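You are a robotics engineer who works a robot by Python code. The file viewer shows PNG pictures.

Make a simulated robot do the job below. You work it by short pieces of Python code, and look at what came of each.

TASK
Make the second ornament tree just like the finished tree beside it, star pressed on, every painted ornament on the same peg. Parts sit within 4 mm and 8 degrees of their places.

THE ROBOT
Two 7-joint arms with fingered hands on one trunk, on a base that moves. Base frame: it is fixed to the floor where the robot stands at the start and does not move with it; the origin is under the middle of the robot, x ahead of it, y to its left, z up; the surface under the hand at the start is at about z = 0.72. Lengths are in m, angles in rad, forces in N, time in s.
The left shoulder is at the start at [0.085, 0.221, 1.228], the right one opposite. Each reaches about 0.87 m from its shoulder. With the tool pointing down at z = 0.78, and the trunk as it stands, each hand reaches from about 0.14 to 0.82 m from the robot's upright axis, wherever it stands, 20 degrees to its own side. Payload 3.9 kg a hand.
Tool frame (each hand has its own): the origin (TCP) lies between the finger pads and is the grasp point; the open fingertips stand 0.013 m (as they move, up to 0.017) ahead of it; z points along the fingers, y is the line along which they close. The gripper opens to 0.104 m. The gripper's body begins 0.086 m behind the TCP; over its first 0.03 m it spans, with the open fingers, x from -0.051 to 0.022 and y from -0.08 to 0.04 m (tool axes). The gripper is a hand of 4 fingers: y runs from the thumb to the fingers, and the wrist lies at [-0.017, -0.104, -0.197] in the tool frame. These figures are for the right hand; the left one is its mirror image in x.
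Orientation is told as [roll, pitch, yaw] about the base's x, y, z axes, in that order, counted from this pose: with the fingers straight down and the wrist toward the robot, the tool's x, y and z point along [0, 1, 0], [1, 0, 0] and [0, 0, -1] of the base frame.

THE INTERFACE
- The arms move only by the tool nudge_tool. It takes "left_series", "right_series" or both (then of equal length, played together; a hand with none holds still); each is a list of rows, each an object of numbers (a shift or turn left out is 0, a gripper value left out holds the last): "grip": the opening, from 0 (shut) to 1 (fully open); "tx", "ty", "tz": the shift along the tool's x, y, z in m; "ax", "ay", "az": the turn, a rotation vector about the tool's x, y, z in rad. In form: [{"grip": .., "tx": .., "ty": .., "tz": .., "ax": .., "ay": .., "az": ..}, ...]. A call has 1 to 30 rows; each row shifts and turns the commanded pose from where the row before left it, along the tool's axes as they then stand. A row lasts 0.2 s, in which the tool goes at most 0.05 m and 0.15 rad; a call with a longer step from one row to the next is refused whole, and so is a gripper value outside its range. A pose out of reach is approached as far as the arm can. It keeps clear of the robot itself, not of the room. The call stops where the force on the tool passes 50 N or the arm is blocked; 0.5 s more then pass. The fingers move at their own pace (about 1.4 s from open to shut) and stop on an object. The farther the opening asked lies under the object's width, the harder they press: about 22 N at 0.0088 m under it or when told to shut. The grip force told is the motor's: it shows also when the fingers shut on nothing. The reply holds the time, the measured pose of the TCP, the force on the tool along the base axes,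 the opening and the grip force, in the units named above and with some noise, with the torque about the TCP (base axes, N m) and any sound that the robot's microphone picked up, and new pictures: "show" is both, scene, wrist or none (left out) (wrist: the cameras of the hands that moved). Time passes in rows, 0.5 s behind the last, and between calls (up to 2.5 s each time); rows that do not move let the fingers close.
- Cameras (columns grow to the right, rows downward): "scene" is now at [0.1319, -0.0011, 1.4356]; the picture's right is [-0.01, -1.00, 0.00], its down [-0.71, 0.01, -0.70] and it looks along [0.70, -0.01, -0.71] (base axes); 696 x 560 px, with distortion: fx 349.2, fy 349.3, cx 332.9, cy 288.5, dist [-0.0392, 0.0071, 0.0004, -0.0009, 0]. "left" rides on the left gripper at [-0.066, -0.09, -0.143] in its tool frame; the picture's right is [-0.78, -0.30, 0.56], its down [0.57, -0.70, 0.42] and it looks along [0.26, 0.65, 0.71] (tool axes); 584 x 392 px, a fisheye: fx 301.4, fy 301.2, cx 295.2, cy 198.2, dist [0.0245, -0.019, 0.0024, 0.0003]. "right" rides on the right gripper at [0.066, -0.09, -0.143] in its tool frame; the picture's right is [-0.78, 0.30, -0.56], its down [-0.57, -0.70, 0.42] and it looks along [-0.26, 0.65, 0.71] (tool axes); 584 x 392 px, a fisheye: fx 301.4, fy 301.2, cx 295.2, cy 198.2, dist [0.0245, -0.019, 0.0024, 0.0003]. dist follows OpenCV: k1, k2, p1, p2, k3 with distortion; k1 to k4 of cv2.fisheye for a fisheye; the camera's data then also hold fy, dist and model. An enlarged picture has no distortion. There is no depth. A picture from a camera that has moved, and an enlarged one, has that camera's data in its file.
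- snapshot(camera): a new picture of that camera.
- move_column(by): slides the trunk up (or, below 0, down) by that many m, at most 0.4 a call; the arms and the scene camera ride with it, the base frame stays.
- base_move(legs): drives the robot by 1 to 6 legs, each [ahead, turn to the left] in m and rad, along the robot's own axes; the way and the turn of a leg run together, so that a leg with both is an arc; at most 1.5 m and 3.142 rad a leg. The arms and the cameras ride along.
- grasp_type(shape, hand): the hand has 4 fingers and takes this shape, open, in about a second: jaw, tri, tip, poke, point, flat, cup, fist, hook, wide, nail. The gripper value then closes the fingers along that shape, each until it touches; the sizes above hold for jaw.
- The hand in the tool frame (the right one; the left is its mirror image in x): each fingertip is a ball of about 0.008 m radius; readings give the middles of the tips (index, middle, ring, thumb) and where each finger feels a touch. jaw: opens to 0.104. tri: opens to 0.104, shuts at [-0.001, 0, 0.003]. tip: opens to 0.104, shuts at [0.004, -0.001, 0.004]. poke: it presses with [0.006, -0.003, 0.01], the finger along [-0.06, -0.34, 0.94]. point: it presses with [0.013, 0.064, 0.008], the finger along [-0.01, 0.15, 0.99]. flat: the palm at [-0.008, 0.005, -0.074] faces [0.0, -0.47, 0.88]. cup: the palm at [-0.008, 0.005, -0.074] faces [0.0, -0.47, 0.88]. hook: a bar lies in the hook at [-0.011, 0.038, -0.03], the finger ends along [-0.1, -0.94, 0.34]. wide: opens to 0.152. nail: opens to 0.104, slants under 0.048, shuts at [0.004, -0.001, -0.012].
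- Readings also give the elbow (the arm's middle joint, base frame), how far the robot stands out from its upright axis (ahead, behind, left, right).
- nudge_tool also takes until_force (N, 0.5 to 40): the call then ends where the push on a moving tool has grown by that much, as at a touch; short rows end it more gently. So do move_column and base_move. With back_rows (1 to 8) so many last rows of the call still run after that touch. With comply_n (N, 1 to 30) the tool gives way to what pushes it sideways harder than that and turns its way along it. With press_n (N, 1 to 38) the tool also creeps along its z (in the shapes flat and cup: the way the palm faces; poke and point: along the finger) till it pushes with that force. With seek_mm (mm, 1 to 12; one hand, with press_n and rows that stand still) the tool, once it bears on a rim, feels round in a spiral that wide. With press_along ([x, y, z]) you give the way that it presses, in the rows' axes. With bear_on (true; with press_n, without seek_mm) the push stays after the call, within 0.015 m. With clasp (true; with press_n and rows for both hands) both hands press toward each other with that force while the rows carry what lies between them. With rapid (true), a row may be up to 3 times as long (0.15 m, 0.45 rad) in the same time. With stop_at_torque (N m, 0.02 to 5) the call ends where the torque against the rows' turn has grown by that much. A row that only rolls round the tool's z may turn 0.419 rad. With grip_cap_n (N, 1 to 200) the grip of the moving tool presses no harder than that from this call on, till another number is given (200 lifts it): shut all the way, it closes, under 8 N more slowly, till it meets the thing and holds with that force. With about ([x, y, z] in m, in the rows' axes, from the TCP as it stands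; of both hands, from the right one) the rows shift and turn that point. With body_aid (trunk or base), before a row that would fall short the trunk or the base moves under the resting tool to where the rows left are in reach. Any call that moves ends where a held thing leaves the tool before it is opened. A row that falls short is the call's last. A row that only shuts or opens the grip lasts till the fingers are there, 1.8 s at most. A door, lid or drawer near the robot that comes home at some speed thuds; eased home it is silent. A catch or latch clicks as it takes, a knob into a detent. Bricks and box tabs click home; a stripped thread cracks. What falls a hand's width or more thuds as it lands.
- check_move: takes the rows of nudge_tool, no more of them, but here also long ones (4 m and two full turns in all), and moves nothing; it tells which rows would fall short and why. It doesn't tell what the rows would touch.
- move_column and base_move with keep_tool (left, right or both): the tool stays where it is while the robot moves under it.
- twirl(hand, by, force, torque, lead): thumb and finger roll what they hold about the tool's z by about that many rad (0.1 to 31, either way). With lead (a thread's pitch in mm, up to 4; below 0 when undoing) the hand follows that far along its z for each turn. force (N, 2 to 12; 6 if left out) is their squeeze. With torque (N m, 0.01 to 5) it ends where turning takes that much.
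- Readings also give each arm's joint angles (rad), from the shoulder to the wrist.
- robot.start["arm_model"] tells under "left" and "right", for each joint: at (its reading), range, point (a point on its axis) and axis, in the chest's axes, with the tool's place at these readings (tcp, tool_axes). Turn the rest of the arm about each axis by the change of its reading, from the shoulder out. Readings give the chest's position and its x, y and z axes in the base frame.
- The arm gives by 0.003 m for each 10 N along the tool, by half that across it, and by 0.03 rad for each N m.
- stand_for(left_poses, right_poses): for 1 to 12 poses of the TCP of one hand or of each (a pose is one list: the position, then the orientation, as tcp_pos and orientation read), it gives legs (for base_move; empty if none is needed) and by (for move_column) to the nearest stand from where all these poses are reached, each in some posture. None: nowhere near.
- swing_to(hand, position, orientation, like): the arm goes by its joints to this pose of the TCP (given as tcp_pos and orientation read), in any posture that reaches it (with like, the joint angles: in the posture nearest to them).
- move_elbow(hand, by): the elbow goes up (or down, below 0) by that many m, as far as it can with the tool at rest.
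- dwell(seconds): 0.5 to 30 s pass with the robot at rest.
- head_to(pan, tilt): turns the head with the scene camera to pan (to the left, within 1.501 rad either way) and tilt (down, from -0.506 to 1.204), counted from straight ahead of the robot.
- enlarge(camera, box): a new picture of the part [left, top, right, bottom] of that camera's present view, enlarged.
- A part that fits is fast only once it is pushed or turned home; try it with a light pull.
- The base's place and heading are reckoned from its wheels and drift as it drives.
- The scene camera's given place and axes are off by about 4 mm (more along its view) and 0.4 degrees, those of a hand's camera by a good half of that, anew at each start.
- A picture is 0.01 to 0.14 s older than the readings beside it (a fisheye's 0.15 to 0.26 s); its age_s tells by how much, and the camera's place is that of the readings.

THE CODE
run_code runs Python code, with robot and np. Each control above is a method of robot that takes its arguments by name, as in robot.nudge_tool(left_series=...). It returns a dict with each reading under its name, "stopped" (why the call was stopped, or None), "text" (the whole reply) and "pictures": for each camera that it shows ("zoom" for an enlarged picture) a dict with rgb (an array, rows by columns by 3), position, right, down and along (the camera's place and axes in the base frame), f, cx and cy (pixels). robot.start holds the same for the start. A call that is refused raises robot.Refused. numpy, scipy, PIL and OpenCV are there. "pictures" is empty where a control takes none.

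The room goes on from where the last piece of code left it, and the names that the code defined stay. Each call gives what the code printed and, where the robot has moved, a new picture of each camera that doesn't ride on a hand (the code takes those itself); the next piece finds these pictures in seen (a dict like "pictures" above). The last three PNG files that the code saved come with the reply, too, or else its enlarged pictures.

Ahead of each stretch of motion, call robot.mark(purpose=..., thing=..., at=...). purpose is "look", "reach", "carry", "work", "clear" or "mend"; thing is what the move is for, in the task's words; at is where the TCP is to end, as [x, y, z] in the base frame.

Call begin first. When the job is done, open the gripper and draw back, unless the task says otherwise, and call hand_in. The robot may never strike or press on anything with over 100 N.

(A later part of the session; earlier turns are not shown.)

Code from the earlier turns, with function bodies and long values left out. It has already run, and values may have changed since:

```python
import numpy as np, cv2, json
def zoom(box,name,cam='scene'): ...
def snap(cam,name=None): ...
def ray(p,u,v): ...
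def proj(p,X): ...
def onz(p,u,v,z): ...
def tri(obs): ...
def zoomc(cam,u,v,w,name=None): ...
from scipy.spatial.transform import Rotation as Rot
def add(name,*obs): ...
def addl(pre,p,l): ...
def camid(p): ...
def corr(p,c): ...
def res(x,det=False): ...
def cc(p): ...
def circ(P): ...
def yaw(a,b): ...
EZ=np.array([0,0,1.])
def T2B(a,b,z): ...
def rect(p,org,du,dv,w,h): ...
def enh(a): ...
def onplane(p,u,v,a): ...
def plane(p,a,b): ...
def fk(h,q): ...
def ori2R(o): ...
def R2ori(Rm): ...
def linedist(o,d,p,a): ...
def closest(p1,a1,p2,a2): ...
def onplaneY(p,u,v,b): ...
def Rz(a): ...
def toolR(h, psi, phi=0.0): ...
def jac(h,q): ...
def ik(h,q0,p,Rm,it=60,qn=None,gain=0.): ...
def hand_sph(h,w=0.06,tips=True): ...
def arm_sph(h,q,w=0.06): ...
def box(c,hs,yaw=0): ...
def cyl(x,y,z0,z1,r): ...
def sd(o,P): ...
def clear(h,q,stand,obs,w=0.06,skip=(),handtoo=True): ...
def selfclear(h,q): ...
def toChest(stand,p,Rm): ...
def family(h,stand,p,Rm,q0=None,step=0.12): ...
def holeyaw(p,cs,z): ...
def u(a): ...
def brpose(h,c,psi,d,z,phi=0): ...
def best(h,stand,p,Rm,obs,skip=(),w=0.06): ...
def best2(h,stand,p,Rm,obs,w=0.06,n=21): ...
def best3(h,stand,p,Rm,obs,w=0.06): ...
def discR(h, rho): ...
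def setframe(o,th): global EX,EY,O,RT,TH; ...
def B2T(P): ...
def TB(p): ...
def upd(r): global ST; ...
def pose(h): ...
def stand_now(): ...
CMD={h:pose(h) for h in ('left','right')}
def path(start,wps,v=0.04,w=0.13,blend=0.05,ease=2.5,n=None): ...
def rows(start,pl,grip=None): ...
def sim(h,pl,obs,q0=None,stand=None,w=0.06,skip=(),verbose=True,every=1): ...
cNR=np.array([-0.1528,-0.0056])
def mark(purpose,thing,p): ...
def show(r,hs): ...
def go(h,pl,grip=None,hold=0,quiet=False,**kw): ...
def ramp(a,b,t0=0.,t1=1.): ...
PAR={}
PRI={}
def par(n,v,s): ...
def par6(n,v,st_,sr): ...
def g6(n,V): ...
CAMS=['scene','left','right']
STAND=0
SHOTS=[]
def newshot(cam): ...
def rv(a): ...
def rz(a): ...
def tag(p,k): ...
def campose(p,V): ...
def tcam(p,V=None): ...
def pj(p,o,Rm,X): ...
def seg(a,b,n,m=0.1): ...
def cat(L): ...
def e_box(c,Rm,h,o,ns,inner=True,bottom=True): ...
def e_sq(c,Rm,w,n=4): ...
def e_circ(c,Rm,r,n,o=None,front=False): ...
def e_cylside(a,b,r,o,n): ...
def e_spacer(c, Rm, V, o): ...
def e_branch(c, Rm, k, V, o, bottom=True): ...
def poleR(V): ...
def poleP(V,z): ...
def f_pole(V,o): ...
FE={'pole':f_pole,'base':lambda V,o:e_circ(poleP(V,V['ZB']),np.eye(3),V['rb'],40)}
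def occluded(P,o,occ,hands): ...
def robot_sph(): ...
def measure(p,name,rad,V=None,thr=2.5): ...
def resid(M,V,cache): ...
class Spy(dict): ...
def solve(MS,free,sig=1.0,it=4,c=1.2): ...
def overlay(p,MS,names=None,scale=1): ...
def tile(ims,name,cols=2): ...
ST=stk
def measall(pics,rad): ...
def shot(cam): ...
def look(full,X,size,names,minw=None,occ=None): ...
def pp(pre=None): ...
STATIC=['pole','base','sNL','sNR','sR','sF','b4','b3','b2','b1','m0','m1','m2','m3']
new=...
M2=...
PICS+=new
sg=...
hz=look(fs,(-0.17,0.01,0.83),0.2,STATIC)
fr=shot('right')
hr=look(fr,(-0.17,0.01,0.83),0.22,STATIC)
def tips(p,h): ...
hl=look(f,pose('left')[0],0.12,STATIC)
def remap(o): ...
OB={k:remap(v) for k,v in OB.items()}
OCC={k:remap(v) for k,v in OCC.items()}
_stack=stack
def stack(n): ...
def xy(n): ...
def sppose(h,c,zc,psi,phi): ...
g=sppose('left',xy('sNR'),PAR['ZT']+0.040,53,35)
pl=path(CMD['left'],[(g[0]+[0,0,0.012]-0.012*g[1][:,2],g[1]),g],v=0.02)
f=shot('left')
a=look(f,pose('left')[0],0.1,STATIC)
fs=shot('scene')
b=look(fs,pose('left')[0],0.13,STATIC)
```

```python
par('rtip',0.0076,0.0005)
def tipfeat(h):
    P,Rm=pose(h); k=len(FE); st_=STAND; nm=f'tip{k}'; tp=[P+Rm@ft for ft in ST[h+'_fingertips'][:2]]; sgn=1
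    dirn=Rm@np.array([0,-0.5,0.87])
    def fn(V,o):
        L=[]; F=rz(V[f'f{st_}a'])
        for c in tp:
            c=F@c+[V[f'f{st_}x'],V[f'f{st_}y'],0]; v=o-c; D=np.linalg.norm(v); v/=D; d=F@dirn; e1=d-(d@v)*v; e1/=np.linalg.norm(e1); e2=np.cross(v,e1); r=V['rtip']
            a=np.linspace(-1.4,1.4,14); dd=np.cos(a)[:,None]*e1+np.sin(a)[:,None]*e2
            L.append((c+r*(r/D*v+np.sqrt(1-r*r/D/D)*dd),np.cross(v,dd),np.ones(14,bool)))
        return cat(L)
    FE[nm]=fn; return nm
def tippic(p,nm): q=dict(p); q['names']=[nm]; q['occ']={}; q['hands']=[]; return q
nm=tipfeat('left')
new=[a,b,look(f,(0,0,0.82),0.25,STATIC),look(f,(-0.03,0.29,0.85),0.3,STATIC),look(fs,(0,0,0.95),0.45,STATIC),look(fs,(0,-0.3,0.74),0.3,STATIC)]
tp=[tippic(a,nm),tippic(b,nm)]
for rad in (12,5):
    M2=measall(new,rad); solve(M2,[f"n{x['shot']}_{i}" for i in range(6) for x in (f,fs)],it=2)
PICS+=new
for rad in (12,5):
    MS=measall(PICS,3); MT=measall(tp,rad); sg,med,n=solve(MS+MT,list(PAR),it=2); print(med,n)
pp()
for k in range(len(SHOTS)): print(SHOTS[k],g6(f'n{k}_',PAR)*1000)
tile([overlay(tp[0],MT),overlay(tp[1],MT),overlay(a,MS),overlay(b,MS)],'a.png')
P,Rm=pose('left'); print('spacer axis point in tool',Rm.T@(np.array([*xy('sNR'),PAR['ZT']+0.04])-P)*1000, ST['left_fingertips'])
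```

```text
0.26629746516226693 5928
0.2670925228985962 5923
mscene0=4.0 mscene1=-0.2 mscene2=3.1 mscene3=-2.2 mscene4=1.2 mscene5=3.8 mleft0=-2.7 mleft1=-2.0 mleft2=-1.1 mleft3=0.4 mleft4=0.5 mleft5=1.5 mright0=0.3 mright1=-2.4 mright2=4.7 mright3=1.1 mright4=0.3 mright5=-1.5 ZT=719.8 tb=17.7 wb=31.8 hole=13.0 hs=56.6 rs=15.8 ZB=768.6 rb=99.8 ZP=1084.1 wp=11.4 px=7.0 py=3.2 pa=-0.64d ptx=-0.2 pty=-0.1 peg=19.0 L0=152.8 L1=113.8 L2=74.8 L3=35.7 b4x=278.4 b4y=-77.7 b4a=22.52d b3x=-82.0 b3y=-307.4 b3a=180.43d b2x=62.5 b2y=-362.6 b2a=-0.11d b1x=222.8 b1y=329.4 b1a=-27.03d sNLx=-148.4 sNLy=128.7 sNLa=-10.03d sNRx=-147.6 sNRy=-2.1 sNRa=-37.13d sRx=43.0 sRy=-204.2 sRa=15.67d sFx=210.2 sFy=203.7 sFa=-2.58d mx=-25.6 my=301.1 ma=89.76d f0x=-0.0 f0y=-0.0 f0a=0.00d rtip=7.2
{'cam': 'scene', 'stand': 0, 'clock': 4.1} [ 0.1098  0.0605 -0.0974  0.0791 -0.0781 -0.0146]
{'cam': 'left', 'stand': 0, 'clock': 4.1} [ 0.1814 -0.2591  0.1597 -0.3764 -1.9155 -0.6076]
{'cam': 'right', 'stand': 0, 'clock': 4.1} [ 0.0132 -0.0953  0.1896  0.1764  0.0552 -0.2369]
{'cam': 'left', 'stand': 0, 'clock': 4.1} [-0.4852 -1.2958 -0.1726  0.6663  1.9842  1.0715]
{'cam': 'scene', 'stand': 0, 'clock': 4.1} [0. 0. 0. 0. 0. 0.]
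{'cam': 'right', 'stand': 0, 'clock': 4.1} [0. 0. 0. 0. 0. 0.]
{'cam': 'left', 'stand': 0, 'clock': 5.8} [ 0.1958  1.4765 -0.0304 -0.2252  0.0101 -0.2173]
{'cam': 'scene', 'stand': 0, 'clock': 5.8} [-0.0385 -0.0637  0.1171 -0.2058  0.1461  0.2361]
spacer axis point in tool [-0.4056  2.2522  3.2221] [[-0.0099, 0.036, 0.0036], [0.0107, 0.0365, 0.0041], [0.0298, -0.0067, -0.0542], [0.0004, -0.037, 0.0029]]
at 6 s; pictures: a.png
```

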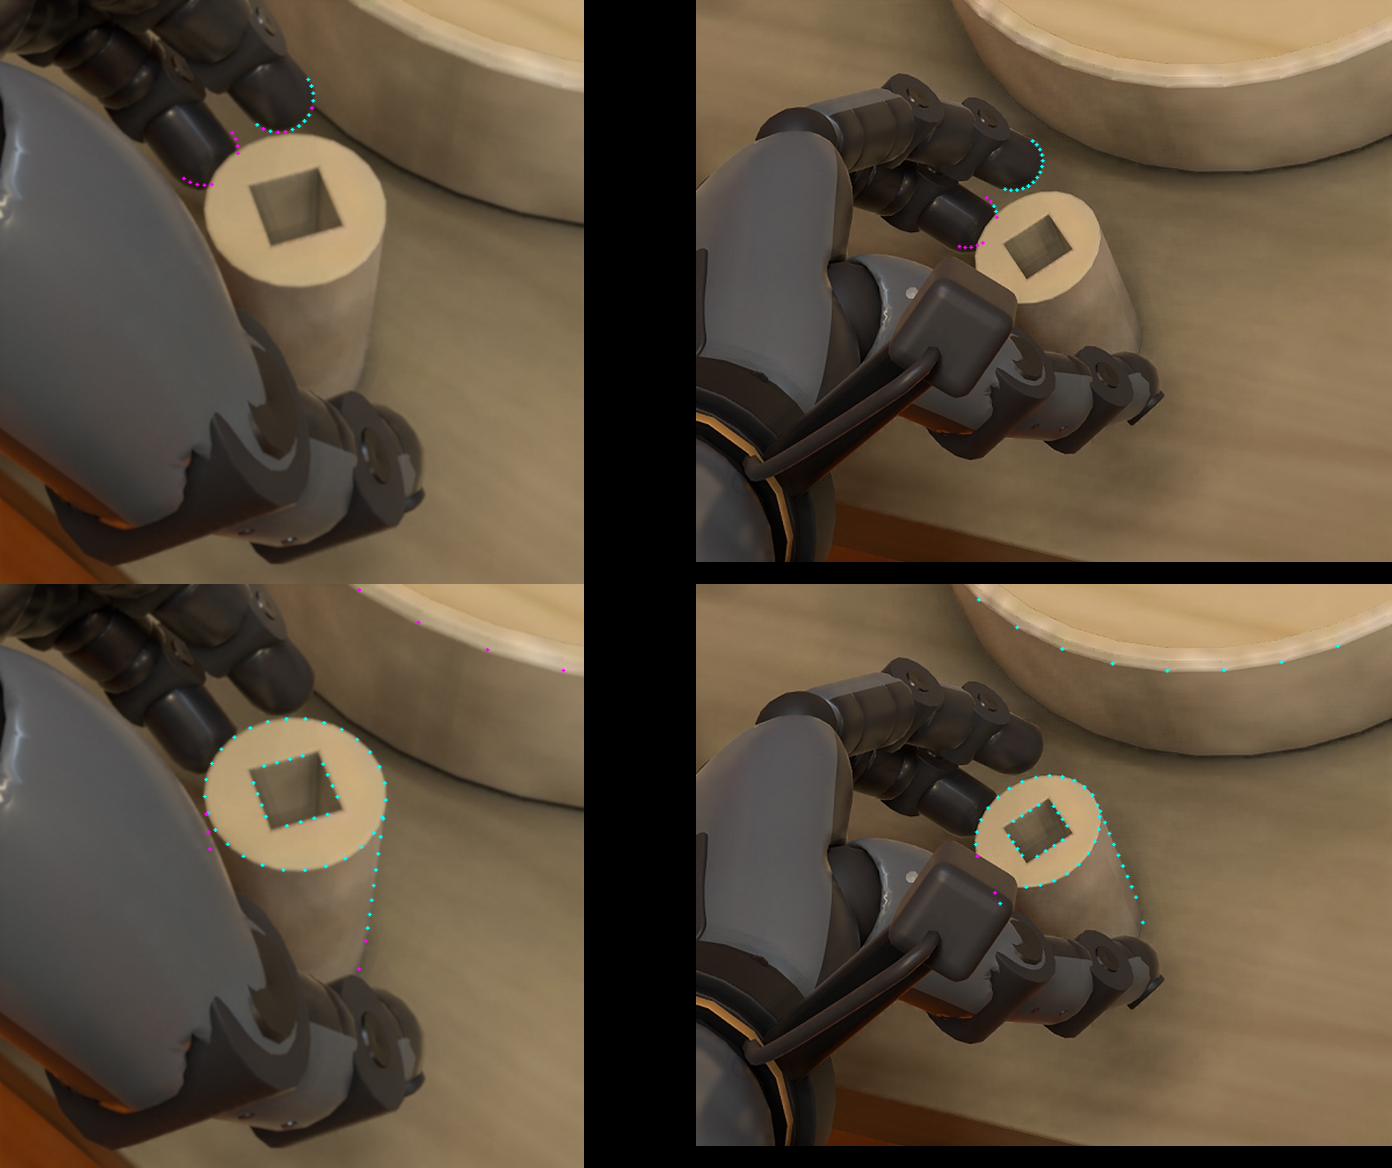

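```python
p0,R0_=CMD['left']; tgt=(p0+0.0018*R0_[:,1],R0_)
pl=[(tgt[0],tgt[1],1),(tgt[0],tgt[1],1)]
r=go('left',pl,grip=lambda i,n,x:[0.45,0.0][i],grip_cap_n=9); print(r['text'][:900])
```

```text
left p [-0.1496 -0.0018  0.763 ] dp mm [-0.8 -1.6  0.7] dR deg [-0.06  0.11 -0.14] F [-0.8 -0.1 -0.2] w 0.0263 grip 9.0 q [-0.354, 0.3, -0.354, 1.904, -0.253, -0.693, 1.424]
  > left_touch: [[-0.0085, 0.015, 0.0031], [0.0087, 0.0141, 0.0067], -, [-0.0015, -0.0159, 0.0029]]
clock: 7.5
left_tcp_pos: [0.4901, 0.2134, 0.763]
left_orientation: [-0.61, 0.002, 0.68]
left_wrist_force: [-0.8, 0.1, -0.2]
left_torque: [0.02, 0.0, 0.0]
left_width: 0.0263
left_finger_force: 9.0
left_shape: tri
left_fingertips: [[-0.0098, 0.0209, 0.0047], [0.0113, 0.0204, 0.0047], [0.0302, -0.0066, -0.056], [0.0004, -0.0218, 0.0028]]
left_touch: [[-0.0085, 0.015, 0.0031], [0.0087, 0.0141, 0.0067], -, [-0.0015, -0.0159, 0.0029]]
left_joint angles: [-0.354, 0.3, -0.354, 1.904, -0.253, -0.693, 1.424]
left_elbow: [-0.0141, 0.2951, 0.9524]
right_tcp_pos: [0.5492, -0.1289, 1.2386]
right_orientation: [-0.002, 0.0, -0.001]
right_wrist_force: [-0.7, 0.3, -0.3]
right_torque: [-0.02, 0.02, 0.0]
right_width: 0.1038
right_finger_force: 0.1
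right_shape: jaw
right_fingertips: [[0.0123, 0.0591, 0.0029], [-0.0111, 0.0598, 0.004], [-0.0349, 0.0592, 0.0005], [0.0002, -0.0596, 0.0014]]
right_joint angles:
at 7 s; pictures: scene
```

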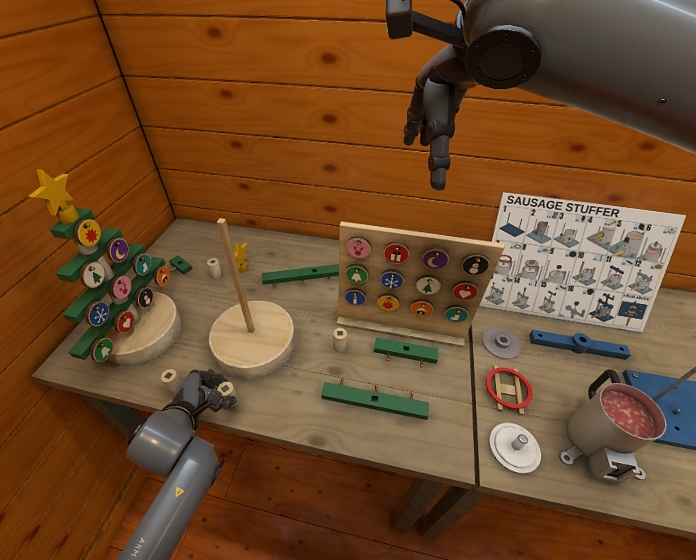

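```python
NH=[0]
def heldfeat(kind,c0,R0,sp=0.003,sr=0.05):
    NH[0]+=1; nm=f'h{NH[0]}_'; par6(nm,np.zeros(6),sp,sr); c0=np.array(c0,float)
    def po(V): d=g6(nm,V); return c0+d[:3],rv(d[3:])@R0
    if kind=='s': FE[nm]=lambda V,o:e_spacer(*po(V),V,o)
    elif kind=='star': FE[nm]=lambda V,o:e_star(*po(V),V,o)
    elif kind=='d': FE[nm]=lambda V,o:e_disc(*po(V),V,o)
    else: FE[nm]=lambda V,o:e_branch(*po(V),kind,V,o)
    return nm,po
def nfree(*shots): return [f"n{x['shot']}_{i}" for i in range(6) for x in shots]
def hfree(nm): return [f'{nm}{i}' for i in range(6)]
def fit(pics,free,rads=(12,6,3),verbose=True):
    for rad in rads:
        M=measall(pics,rad); sg,med,n=solve(M,free,it=2)
    if verbose: print('fit med %.2f n %d'%(med,n))
    return M,sg
def tpose(h):
    P,Rm=pose(h); F=rz(PAR[f'f{STAND}a']); return F@P+[PAR[f'f{STAND}x'],PAR[f'f{STAND}y'],0],F@Rm
def rdeg(Rm): return np.round(np.degrees(Rot.from_matrix(Rm).as_rotvec()),2)
STATIC.remove('sNR')
nm,po=heldfeat('s',[*xy('sNR'),PAR['ZT']],rz(PAR['sNRa']+np.pi/2))
f=shot('left'); fs=shot('scene'); fr=shot('right'); X=np.array([*xy('sNR'),0.76])
new=[look(f,X,0.09,STATIC+[nm]),look(fs,X,0.13,STATIC+[nm]),look(fr,X,0.1,STATIC+[nm]),look(f,(0,0,0.82),0.25,STATIC),look(f,(-0.03,0.29,0.85),0.3,STATIC),look(fs,(0,0,0.95),0.45,STATIC),look(fr,(0,0,0.9),0.3,STATIC)]
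M,sg=fit(new,nfree(f,fs,fr)+hfree(nm)); print(g6(nm,PAR)[:3]*1000,np.degrees(g6(nm,PAR)[3:]),[round(sg[k]*1000,1) for k in hfree(nm)])
tile([overlay(p,M) for p in new[:3]],'a.png')
P,Rm=tpose('left'); c,Rs=po(PAR); INH=(Rm.T@(c-P),Rm.T@Rs); print(INH[0]*1000)
```

```text
fit med 0.23 n 1577
[-0.8694 -1.6526  0.4493] [ 0.0764 -0.3855 -0.2575] [np.float64(0.2), np.float64(0.2), np.float64(0.2), np.float64(2.7), np.float64(2.9), np.float64(16.8)]
[22.7636 -0.7569 36.2655]
at 7 s; pictures: a.png
```

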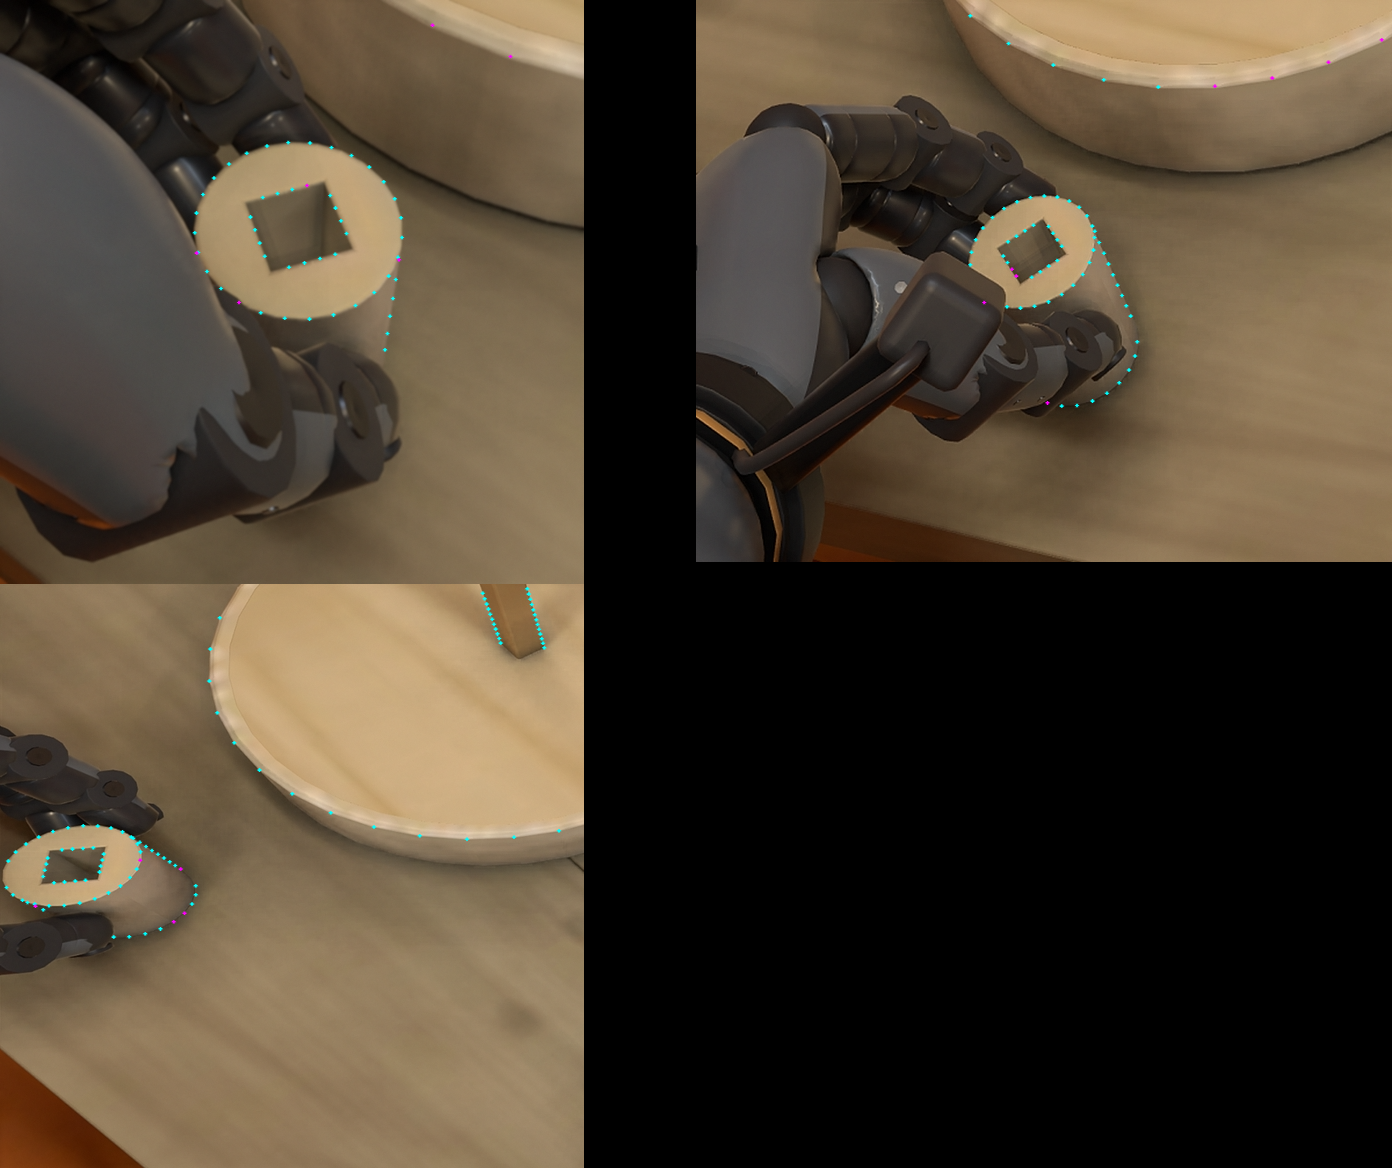

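```python
def tool_for(c,Rs,inh=None):
    inh=INH if inh is None else inh; Rm=Rs@inh[1].T; P=np.array(c)-Rm@inh[0]
    F=rz(PAR[f'f{STAND}a']); return F.T@(P-[PAR[f'f{STAND}x'],PAR[f'f{STAND}y'],0]),F.T@Rm
top=tool_for(poleP(PAR,PAR['ZP']+0.006),poleR(PAR))
p0,R0_=CMD['left']
pl=path(CMD['left'],[(p0+[0,0,0.05],R0_,0.03),(top[0]+[-0.075,0,0.03],top[1],0.06),(top[0]+[0,0,0.025],top[1],0.02),top])
sim('left',pl,OB,skip=('table',),w=0.03)
def partclear(pl,obs,pts_,skip=()):
    w=(9,)
    for i,(p,Rm,*_) in enumerate(pl):
        F=rz(PAR[f'f{STAND}a']); Q=(p+(INH[0]+pts_@INH[1].T)@Rm.T)
        for k,o in obs.items():
            if k not in skip: w=min(w,(round(float(sd(o,Q).min()),4),k,i))
    return w
SP=np.array([[0.016*np.cos(a),0.016*np.sin(a),z] for a in np.linspace(0,6.28,12) for z in (0,0.028,0.057)])
print(partclear(pl[:-3],OB,SP,('table',)))
mark('carry','first spacer',tool_for(poleP(PAR,PAR['ZB']),poleR(PAR))[0])
r=go('left',pl)
def overpole(h,kind,size=0.12,rads=(14,6,3),name='a.png',cams=CAMS,hts=0.03):
    P,Rm=tpose(h); c0=P+Rm@INH[0]; nm,po=heldfeat(kind,c0,Rm@INH[1]); sh=[shot(c) for c in cams]
    occ={k:v for k,v in OCC.items()}
    X=c0+[0,0,hts*0.5]; pics=[look(x,X,size,STATIC+[nm]) for x in sh]+[look(x,poleP(PAR,0.9),0.42,STATIC+[nm]) for x in sh]
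    if kind in (0,1,2): pics+=[look(x,c0,0.34,STATIC+[nm]) for x in sh]
    for p in pics:
        p['occ'][nm]=cyl(c0[0],c0[1],c0[2],c0[2]+0.057,0.017) if kind=='s' else (box(c0,(0.016,PAR[f'L{kind}'],0.009),np.degrees(np.arctan2((Rm@INH[1])[1,0],(Rm@INH[1])[0,0]))) if kind in (0,1,2,3) else cyl(c0[0],c0[1],c0[2],c0[2]+0.025,0.016))
    M,sg=fit(pics,nfree(*sh)+hfree(nm),rads); c,Rs=po(PAR)
    tile([overlay(p,M) for p in pics[:3]]+[overlay(pics[3],M)],name)
    rel=poleR(PAR).T@(c-poleP(PAR,PAR['ZP']))
    print('part rel pole top mm',np.round(rel*1000,2),'rot deg',rdeg(Rs@poleR(PAR).T),'sig',[round(sg[k]*1000,1) for k in hfree(nm)],'vs predicted',np.round(g6(nm,PAR)[:3]*1000,1))
    for x in sh: print('  ',x['cam'],np.round(g6(f"n{x['shot']}_",PAR)*1000,1))
    return c,Rs,pics,M
c,Rs,pics,M=overpole('left','s')
```

```text
rows 15 worst (0.034, 'base', 30, 0) limit margin 0.22 err 0.0000 self 0.069 q [ 0.76  0.86 -0.21  1.7   1.39 -1.36  0.56]
(0.0385, 'base', 1)
left p [0.0092 0.0067 1.1326] dp mm [ 1.1  1.6 -0.3] dR deg [-0.31 -0.06 -0.08] F [-0.4 -0.4  0.4] w 0.0253 grip 8.5 q [0.754, 0.845, -0.197, 1.691, 1.381, -1.37, 0.555]
  > left_touch: [[-0.0082, 0.0155, 0.0034], [0.0082, 0.0144, 0.005], -, [0.0004, -0.0158, 0.0029]]
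fit med 0.29 n 2045
part rel pole top mm [-0.32 -2.46  6.77] rot deg [-2.68  0.53 -1.01] sig [np.float64(0.2), np.float64(0.1), np.float64(0.2), np.float64(2.6), np.float64(2.7), np.float64(20.5)] vs predicted [-1.5 -3.8  1. ]
   scene [-0.6 -0.2 -0.8 -0.1  0.6 -0.8]
   left [-0.1  0.4 -0.5 -0.5  0.1  0.5]
   right [-0.1  0.7  0.1  0.8  0.   0.3]
at 11 s; pictures: scene, a.png
```

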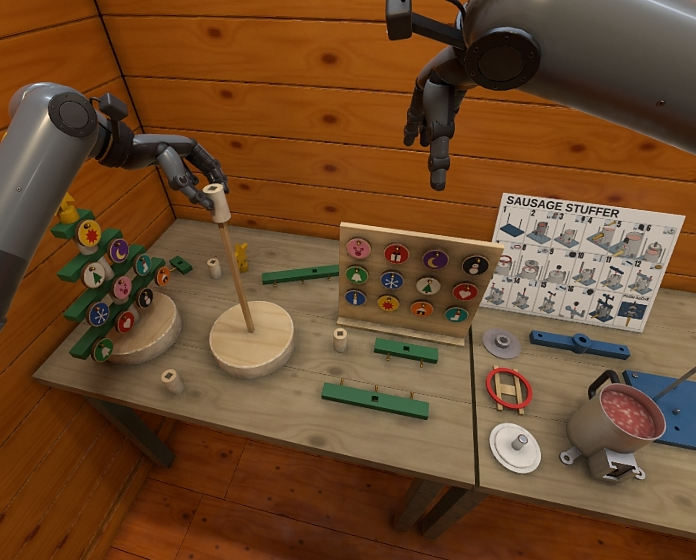

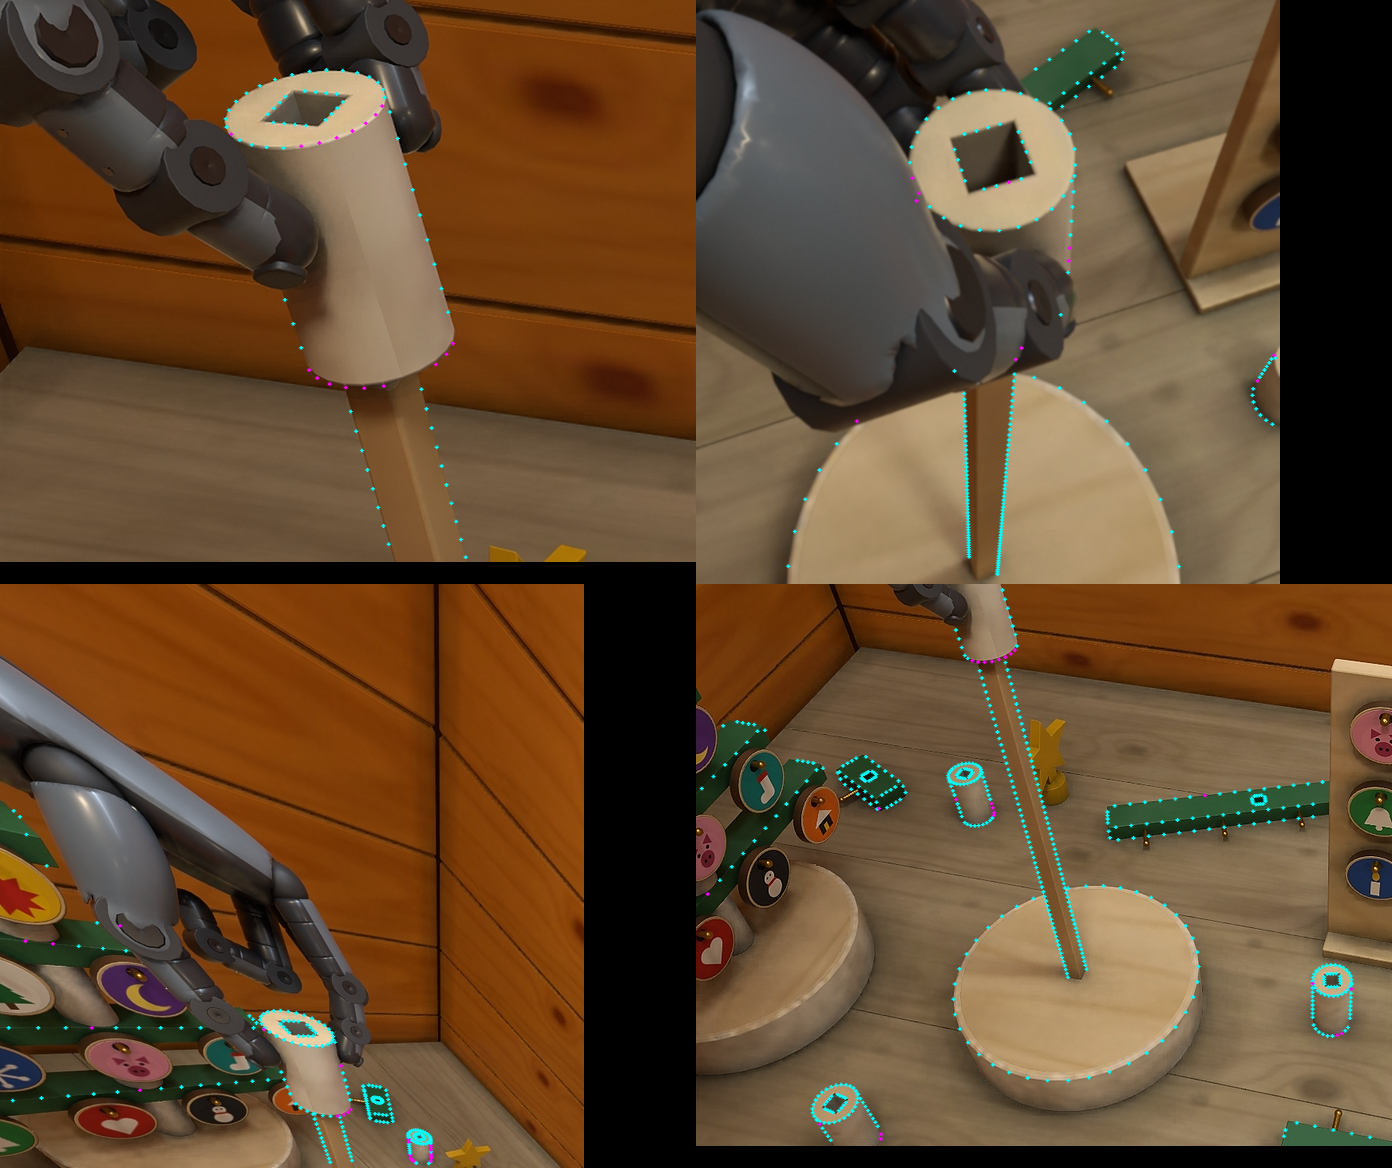

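```python
def set_inh(h,c,Rs):
    global INH
    P,Rm=tpose(h); INH=(Rm.T@(c-P),Rm.T@Rs)
def correct(h,c,Rs,ct,Rt):
    """commanded tool pose that takes the part from (c,Rs) to (ct,Rt), keeping the present tracking error"""
    F=rz(PAR[f'f{STAND}a']); t=np.array([PAR[f'f{STAND}x'],PAR[f'f{STAND}y'],0]); P=F@CMD[h][0]+t; Rm=F@CMD[h][1]; D=Rt@Rs.T
    return F.T@(ct+D@(P-c)-t),F.T@D@Rm
set_inh('left',c,Rs)
tg=correct('left',c,Rs,poleP(PAR,PAR['ZP']+0.002),poleR(PAR))
print(tg[0]-CMD['left'][0])
r=go('left',path(CMD['left'],[tg],n=3),grip_cap_n=6)
c,Rs,pics,M=overpole('left','s',cams=CAMS)
```

```text
[-0.0001  0.0005 -0.0046]
left p [0.0086 0.0056 1.1288] dp mm [ 0.7 -0.   0.5] dR deg [ 0.05  0.25 -0.07] F [0.2 0.  0.9] w 0.0239 grip 6.4 q [0.75, 0.857, -0.222, 1.724, 1.328, -1.361, 0.578]
  > left_touch: [[-0.0077, 0.0156, 0.0034], [0.0081, 0.0142, 0.0048], -, [-0.0006, -0.0164, 0.002]]
fit med 0.23 n 2011
part rel pole top mm [-0.3  -0.4   1.58] rot deg [0.21 0.1  0.61] sig [np.float64(0.2), np.float64(0.2), np.float64(0.2), np.float64(2.7), np.float64(2.6), np.float64(19.5)] vs predicted [ 0.4  0.9 -1.1]
   scene [ 0.  -0.4 -0.4 -0.4  0.3 -0. ]
   left [-1.   1.5  0.2  1.6 -1.3 -3. ]
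   right [ 0.5 -0.1  0.3 -0.2  0.1 -0.3]
at 12 s; pictures: scene, a.png
```

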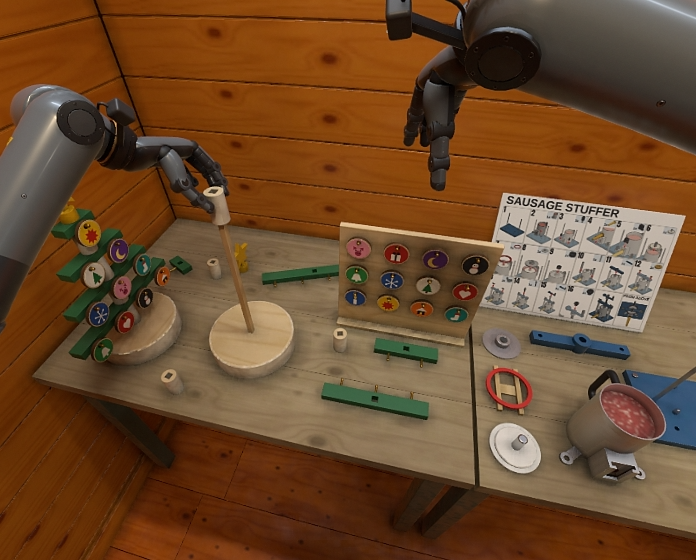

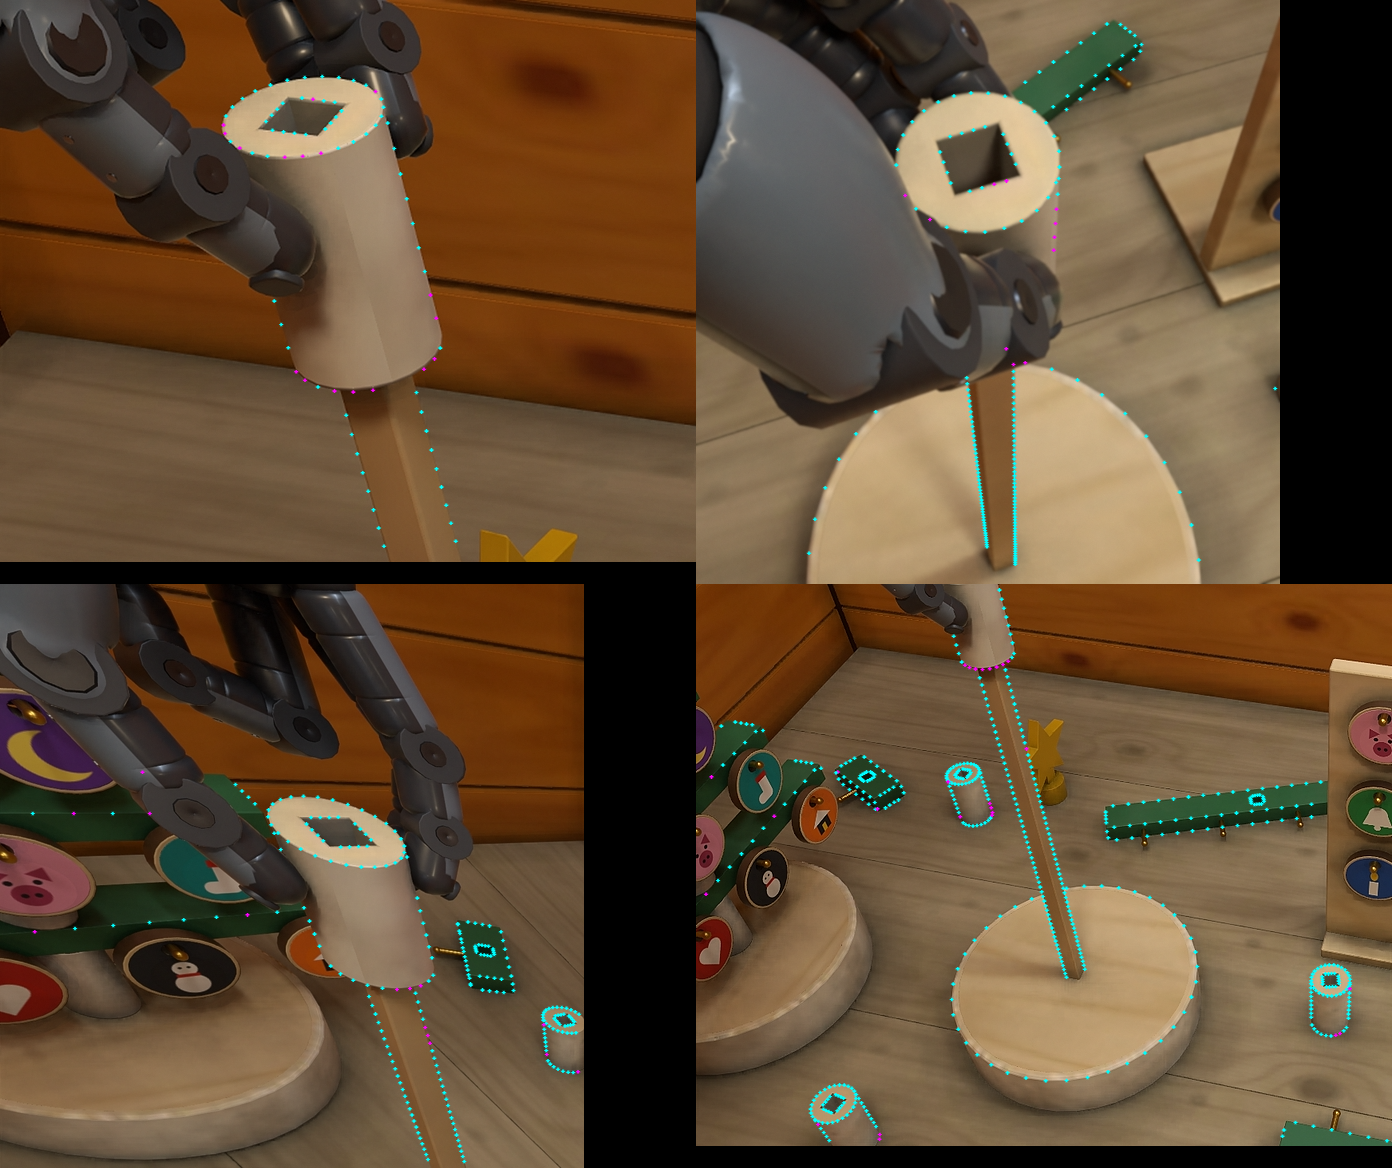

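```python
set_inh('left',c,Rs)
def down(h,start,dz,step):
    n=int(np.ceil(abs(dz)/step)); return [(start[0]+[0,0,-dz*(i+1)/n],start[1],1) for i in range(n)]
tg=correct('left',c,Rs,poleP(PAR,c[2]),Rs)
r=go('left',down('left',tg,0.014,0.00175),until_force=2.5)
print(r['text'][:300])
c,Rs,pics,M=overpole('left','s',rads=(8,4,3))
```

```text
left p [0.0085 0.0062 1.1136] dp mm [ 0.2  0.2 -0.7] dR deg [ 0.05  0.25 -0.07] F [ 0.9 -0.2 -1. ] w 0.0239 grip 5.8 q [0.723, 0.85, -0.227, 1.73, 1.318, -1.342, 0.565]
  > left_touch: [[-0.0075, 0.0152, 0.0032], [0.0093, 0.014, 0.0052], -, [-0.0006, -0.0158, 0.0027]]
clock: 14.0
left_tcp_pos: [0.6455, 0.1832, 1.1136]
left_orientation: [-0.558, 0.002, -0.233]
left_wrist_force: [0.8, -0.4, -1.0]
left_torque: [0.0, -0.02, 0.02]
left_width: 0.0239
left_finger_force: 5.8
left_shape: tri
left_fingertips: [[-0.0094, 0.0198, 0.004], [0.011, 0.019, 0.0044], [0.0297, -0.0
fit med 0.25 n 2036
part rel pole top mm [ -0.08  -0.12 -11.76] rot deg [0.58 0.06 0.75] sig [np.float64(0.1), np.float64(0.1), np.float64(0.2), np.float64(2.5), np.float64(2.5), np.float64(19.5)] vs predicted [ 0.4 -0.3  1.9]
   scene [-0.1 -0.2 -0.5 -0.1  0.4 -0.3]
   left [-0.2  0.4 -0.5 -1.7 -0.1 -0.1]
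   right [0.1 0.4 0.3 0.4 0.2 0. ]
at 14 s; pictures: scene, a.png
```

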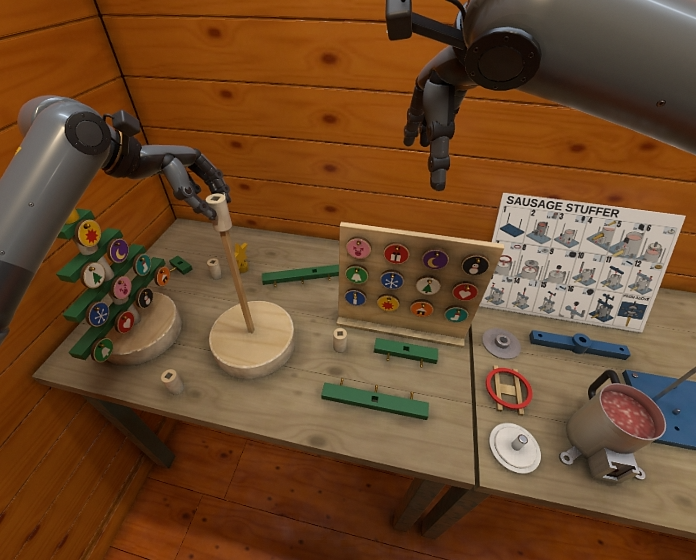

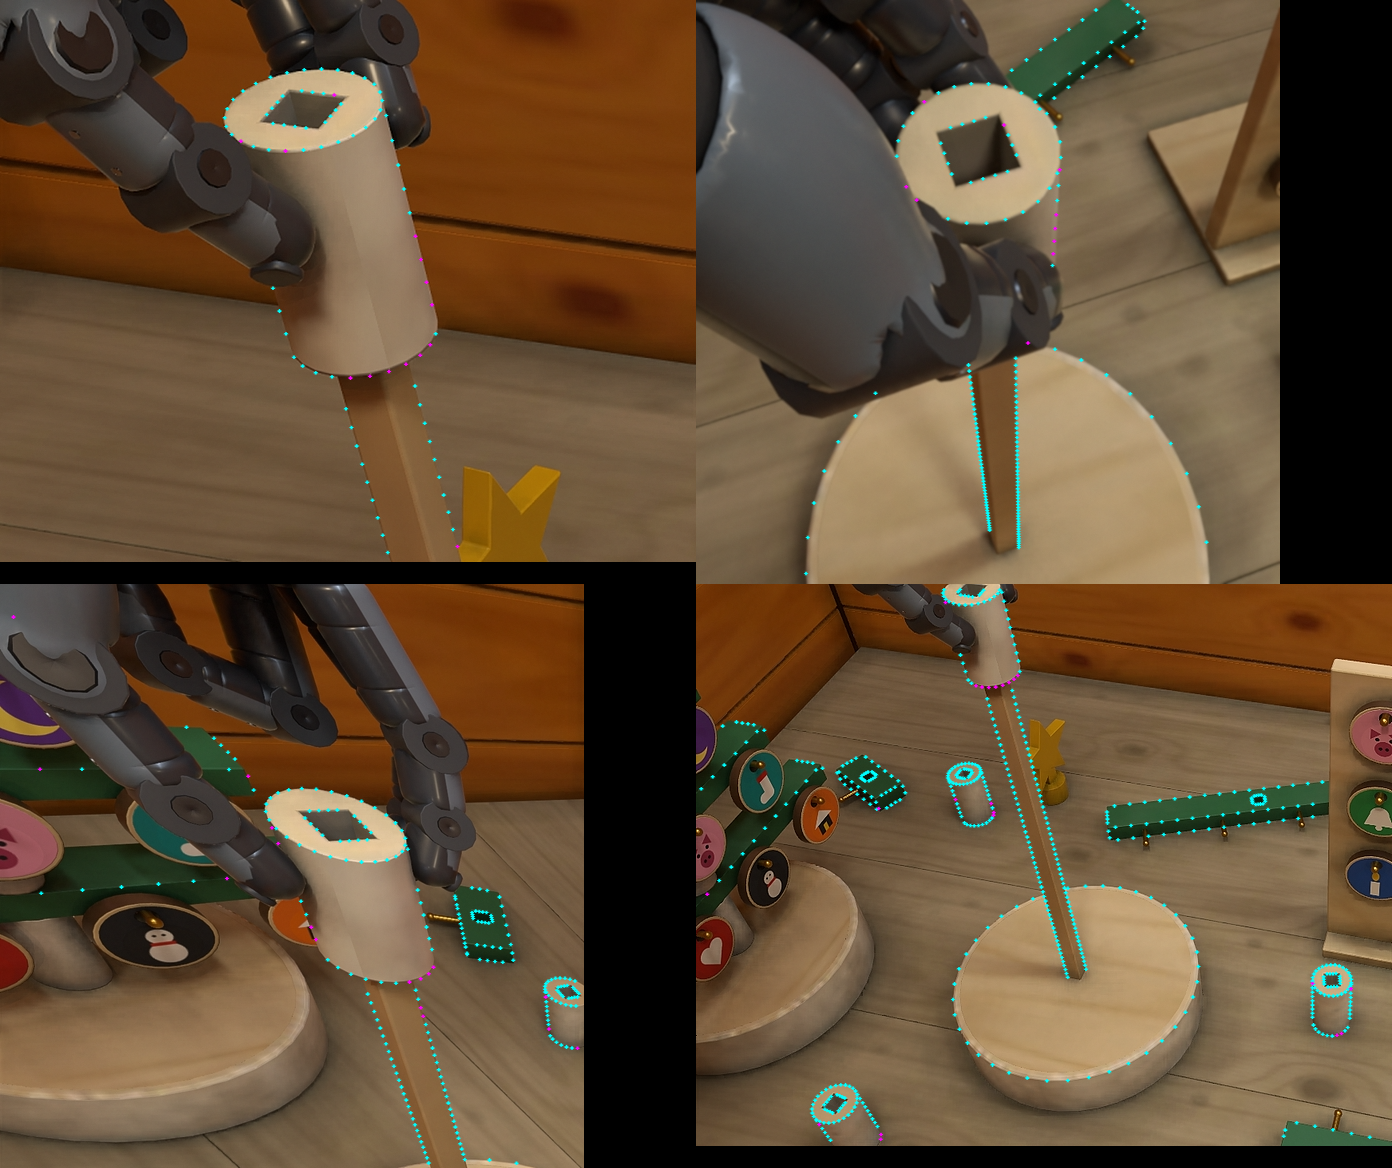

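```python
set_inh('left',c,Rs)
dz=c[2]-(PAR['ZB']+0.005)
pl=path(CMD['left'],[(CMD['left'][0]-[0,0,dz],CMD['left'][1])],v=0.014,ease=5)
sim('left',pl,OB,skip=('table','base'),w=0.03)
r=go('left',pl)
c,Rs,pics,M=overpole('left','s',rads=(8,4,3)); print(c[2]-PAR['ZB'])
```

```text
rows 27 worst (0.013, 'pole', 39, 5) limit margin 0.67 err 0.0000 self 0.152 q [ 0.44  0.61 -0.42  1.38  1.2  -0.88  0.14]
left p [0.0089 0.0062 0.8146] dp mm [ 0.6  0.2 -0.9] dR deg [ 0.05  0.25 -0.07] F [0.2 0.5 0.3] w 0.0238 grip 5.7 q [0.449, 0.604, -0.408, 1.374, 1.197, -0.89, 0.131]
  > left_touch: [[-0.0081, 0.014, 0.0032], [0.0086, 0.014, 0.0053], -, [-0.0022, -0.0163, 0.0027]]
fit med 0.27 n 1789
part rel pole top mm [   0.89   -0.11 -311.52] rot deg [ 0.63 -0.33  1.23] sig [np.float64(0.2), np.float64(0.1), np.float64(0.2), np.float64(2.8), np.float64(2.8), np.float64(30.2)] vs predicted [ 0.6 -0.1 -0.8]
   scene [-0.1 -0.1 -0.  -0.2  0.1  0.1]
   left [ 0.8  0.9  0.9 -1.5 -0.3 -0.1]
   right [-0.1 -0.  -0.   0.1  0.6 -0.4]
0.003958693355894494
at 20 s; pictures: scene, a.png
```

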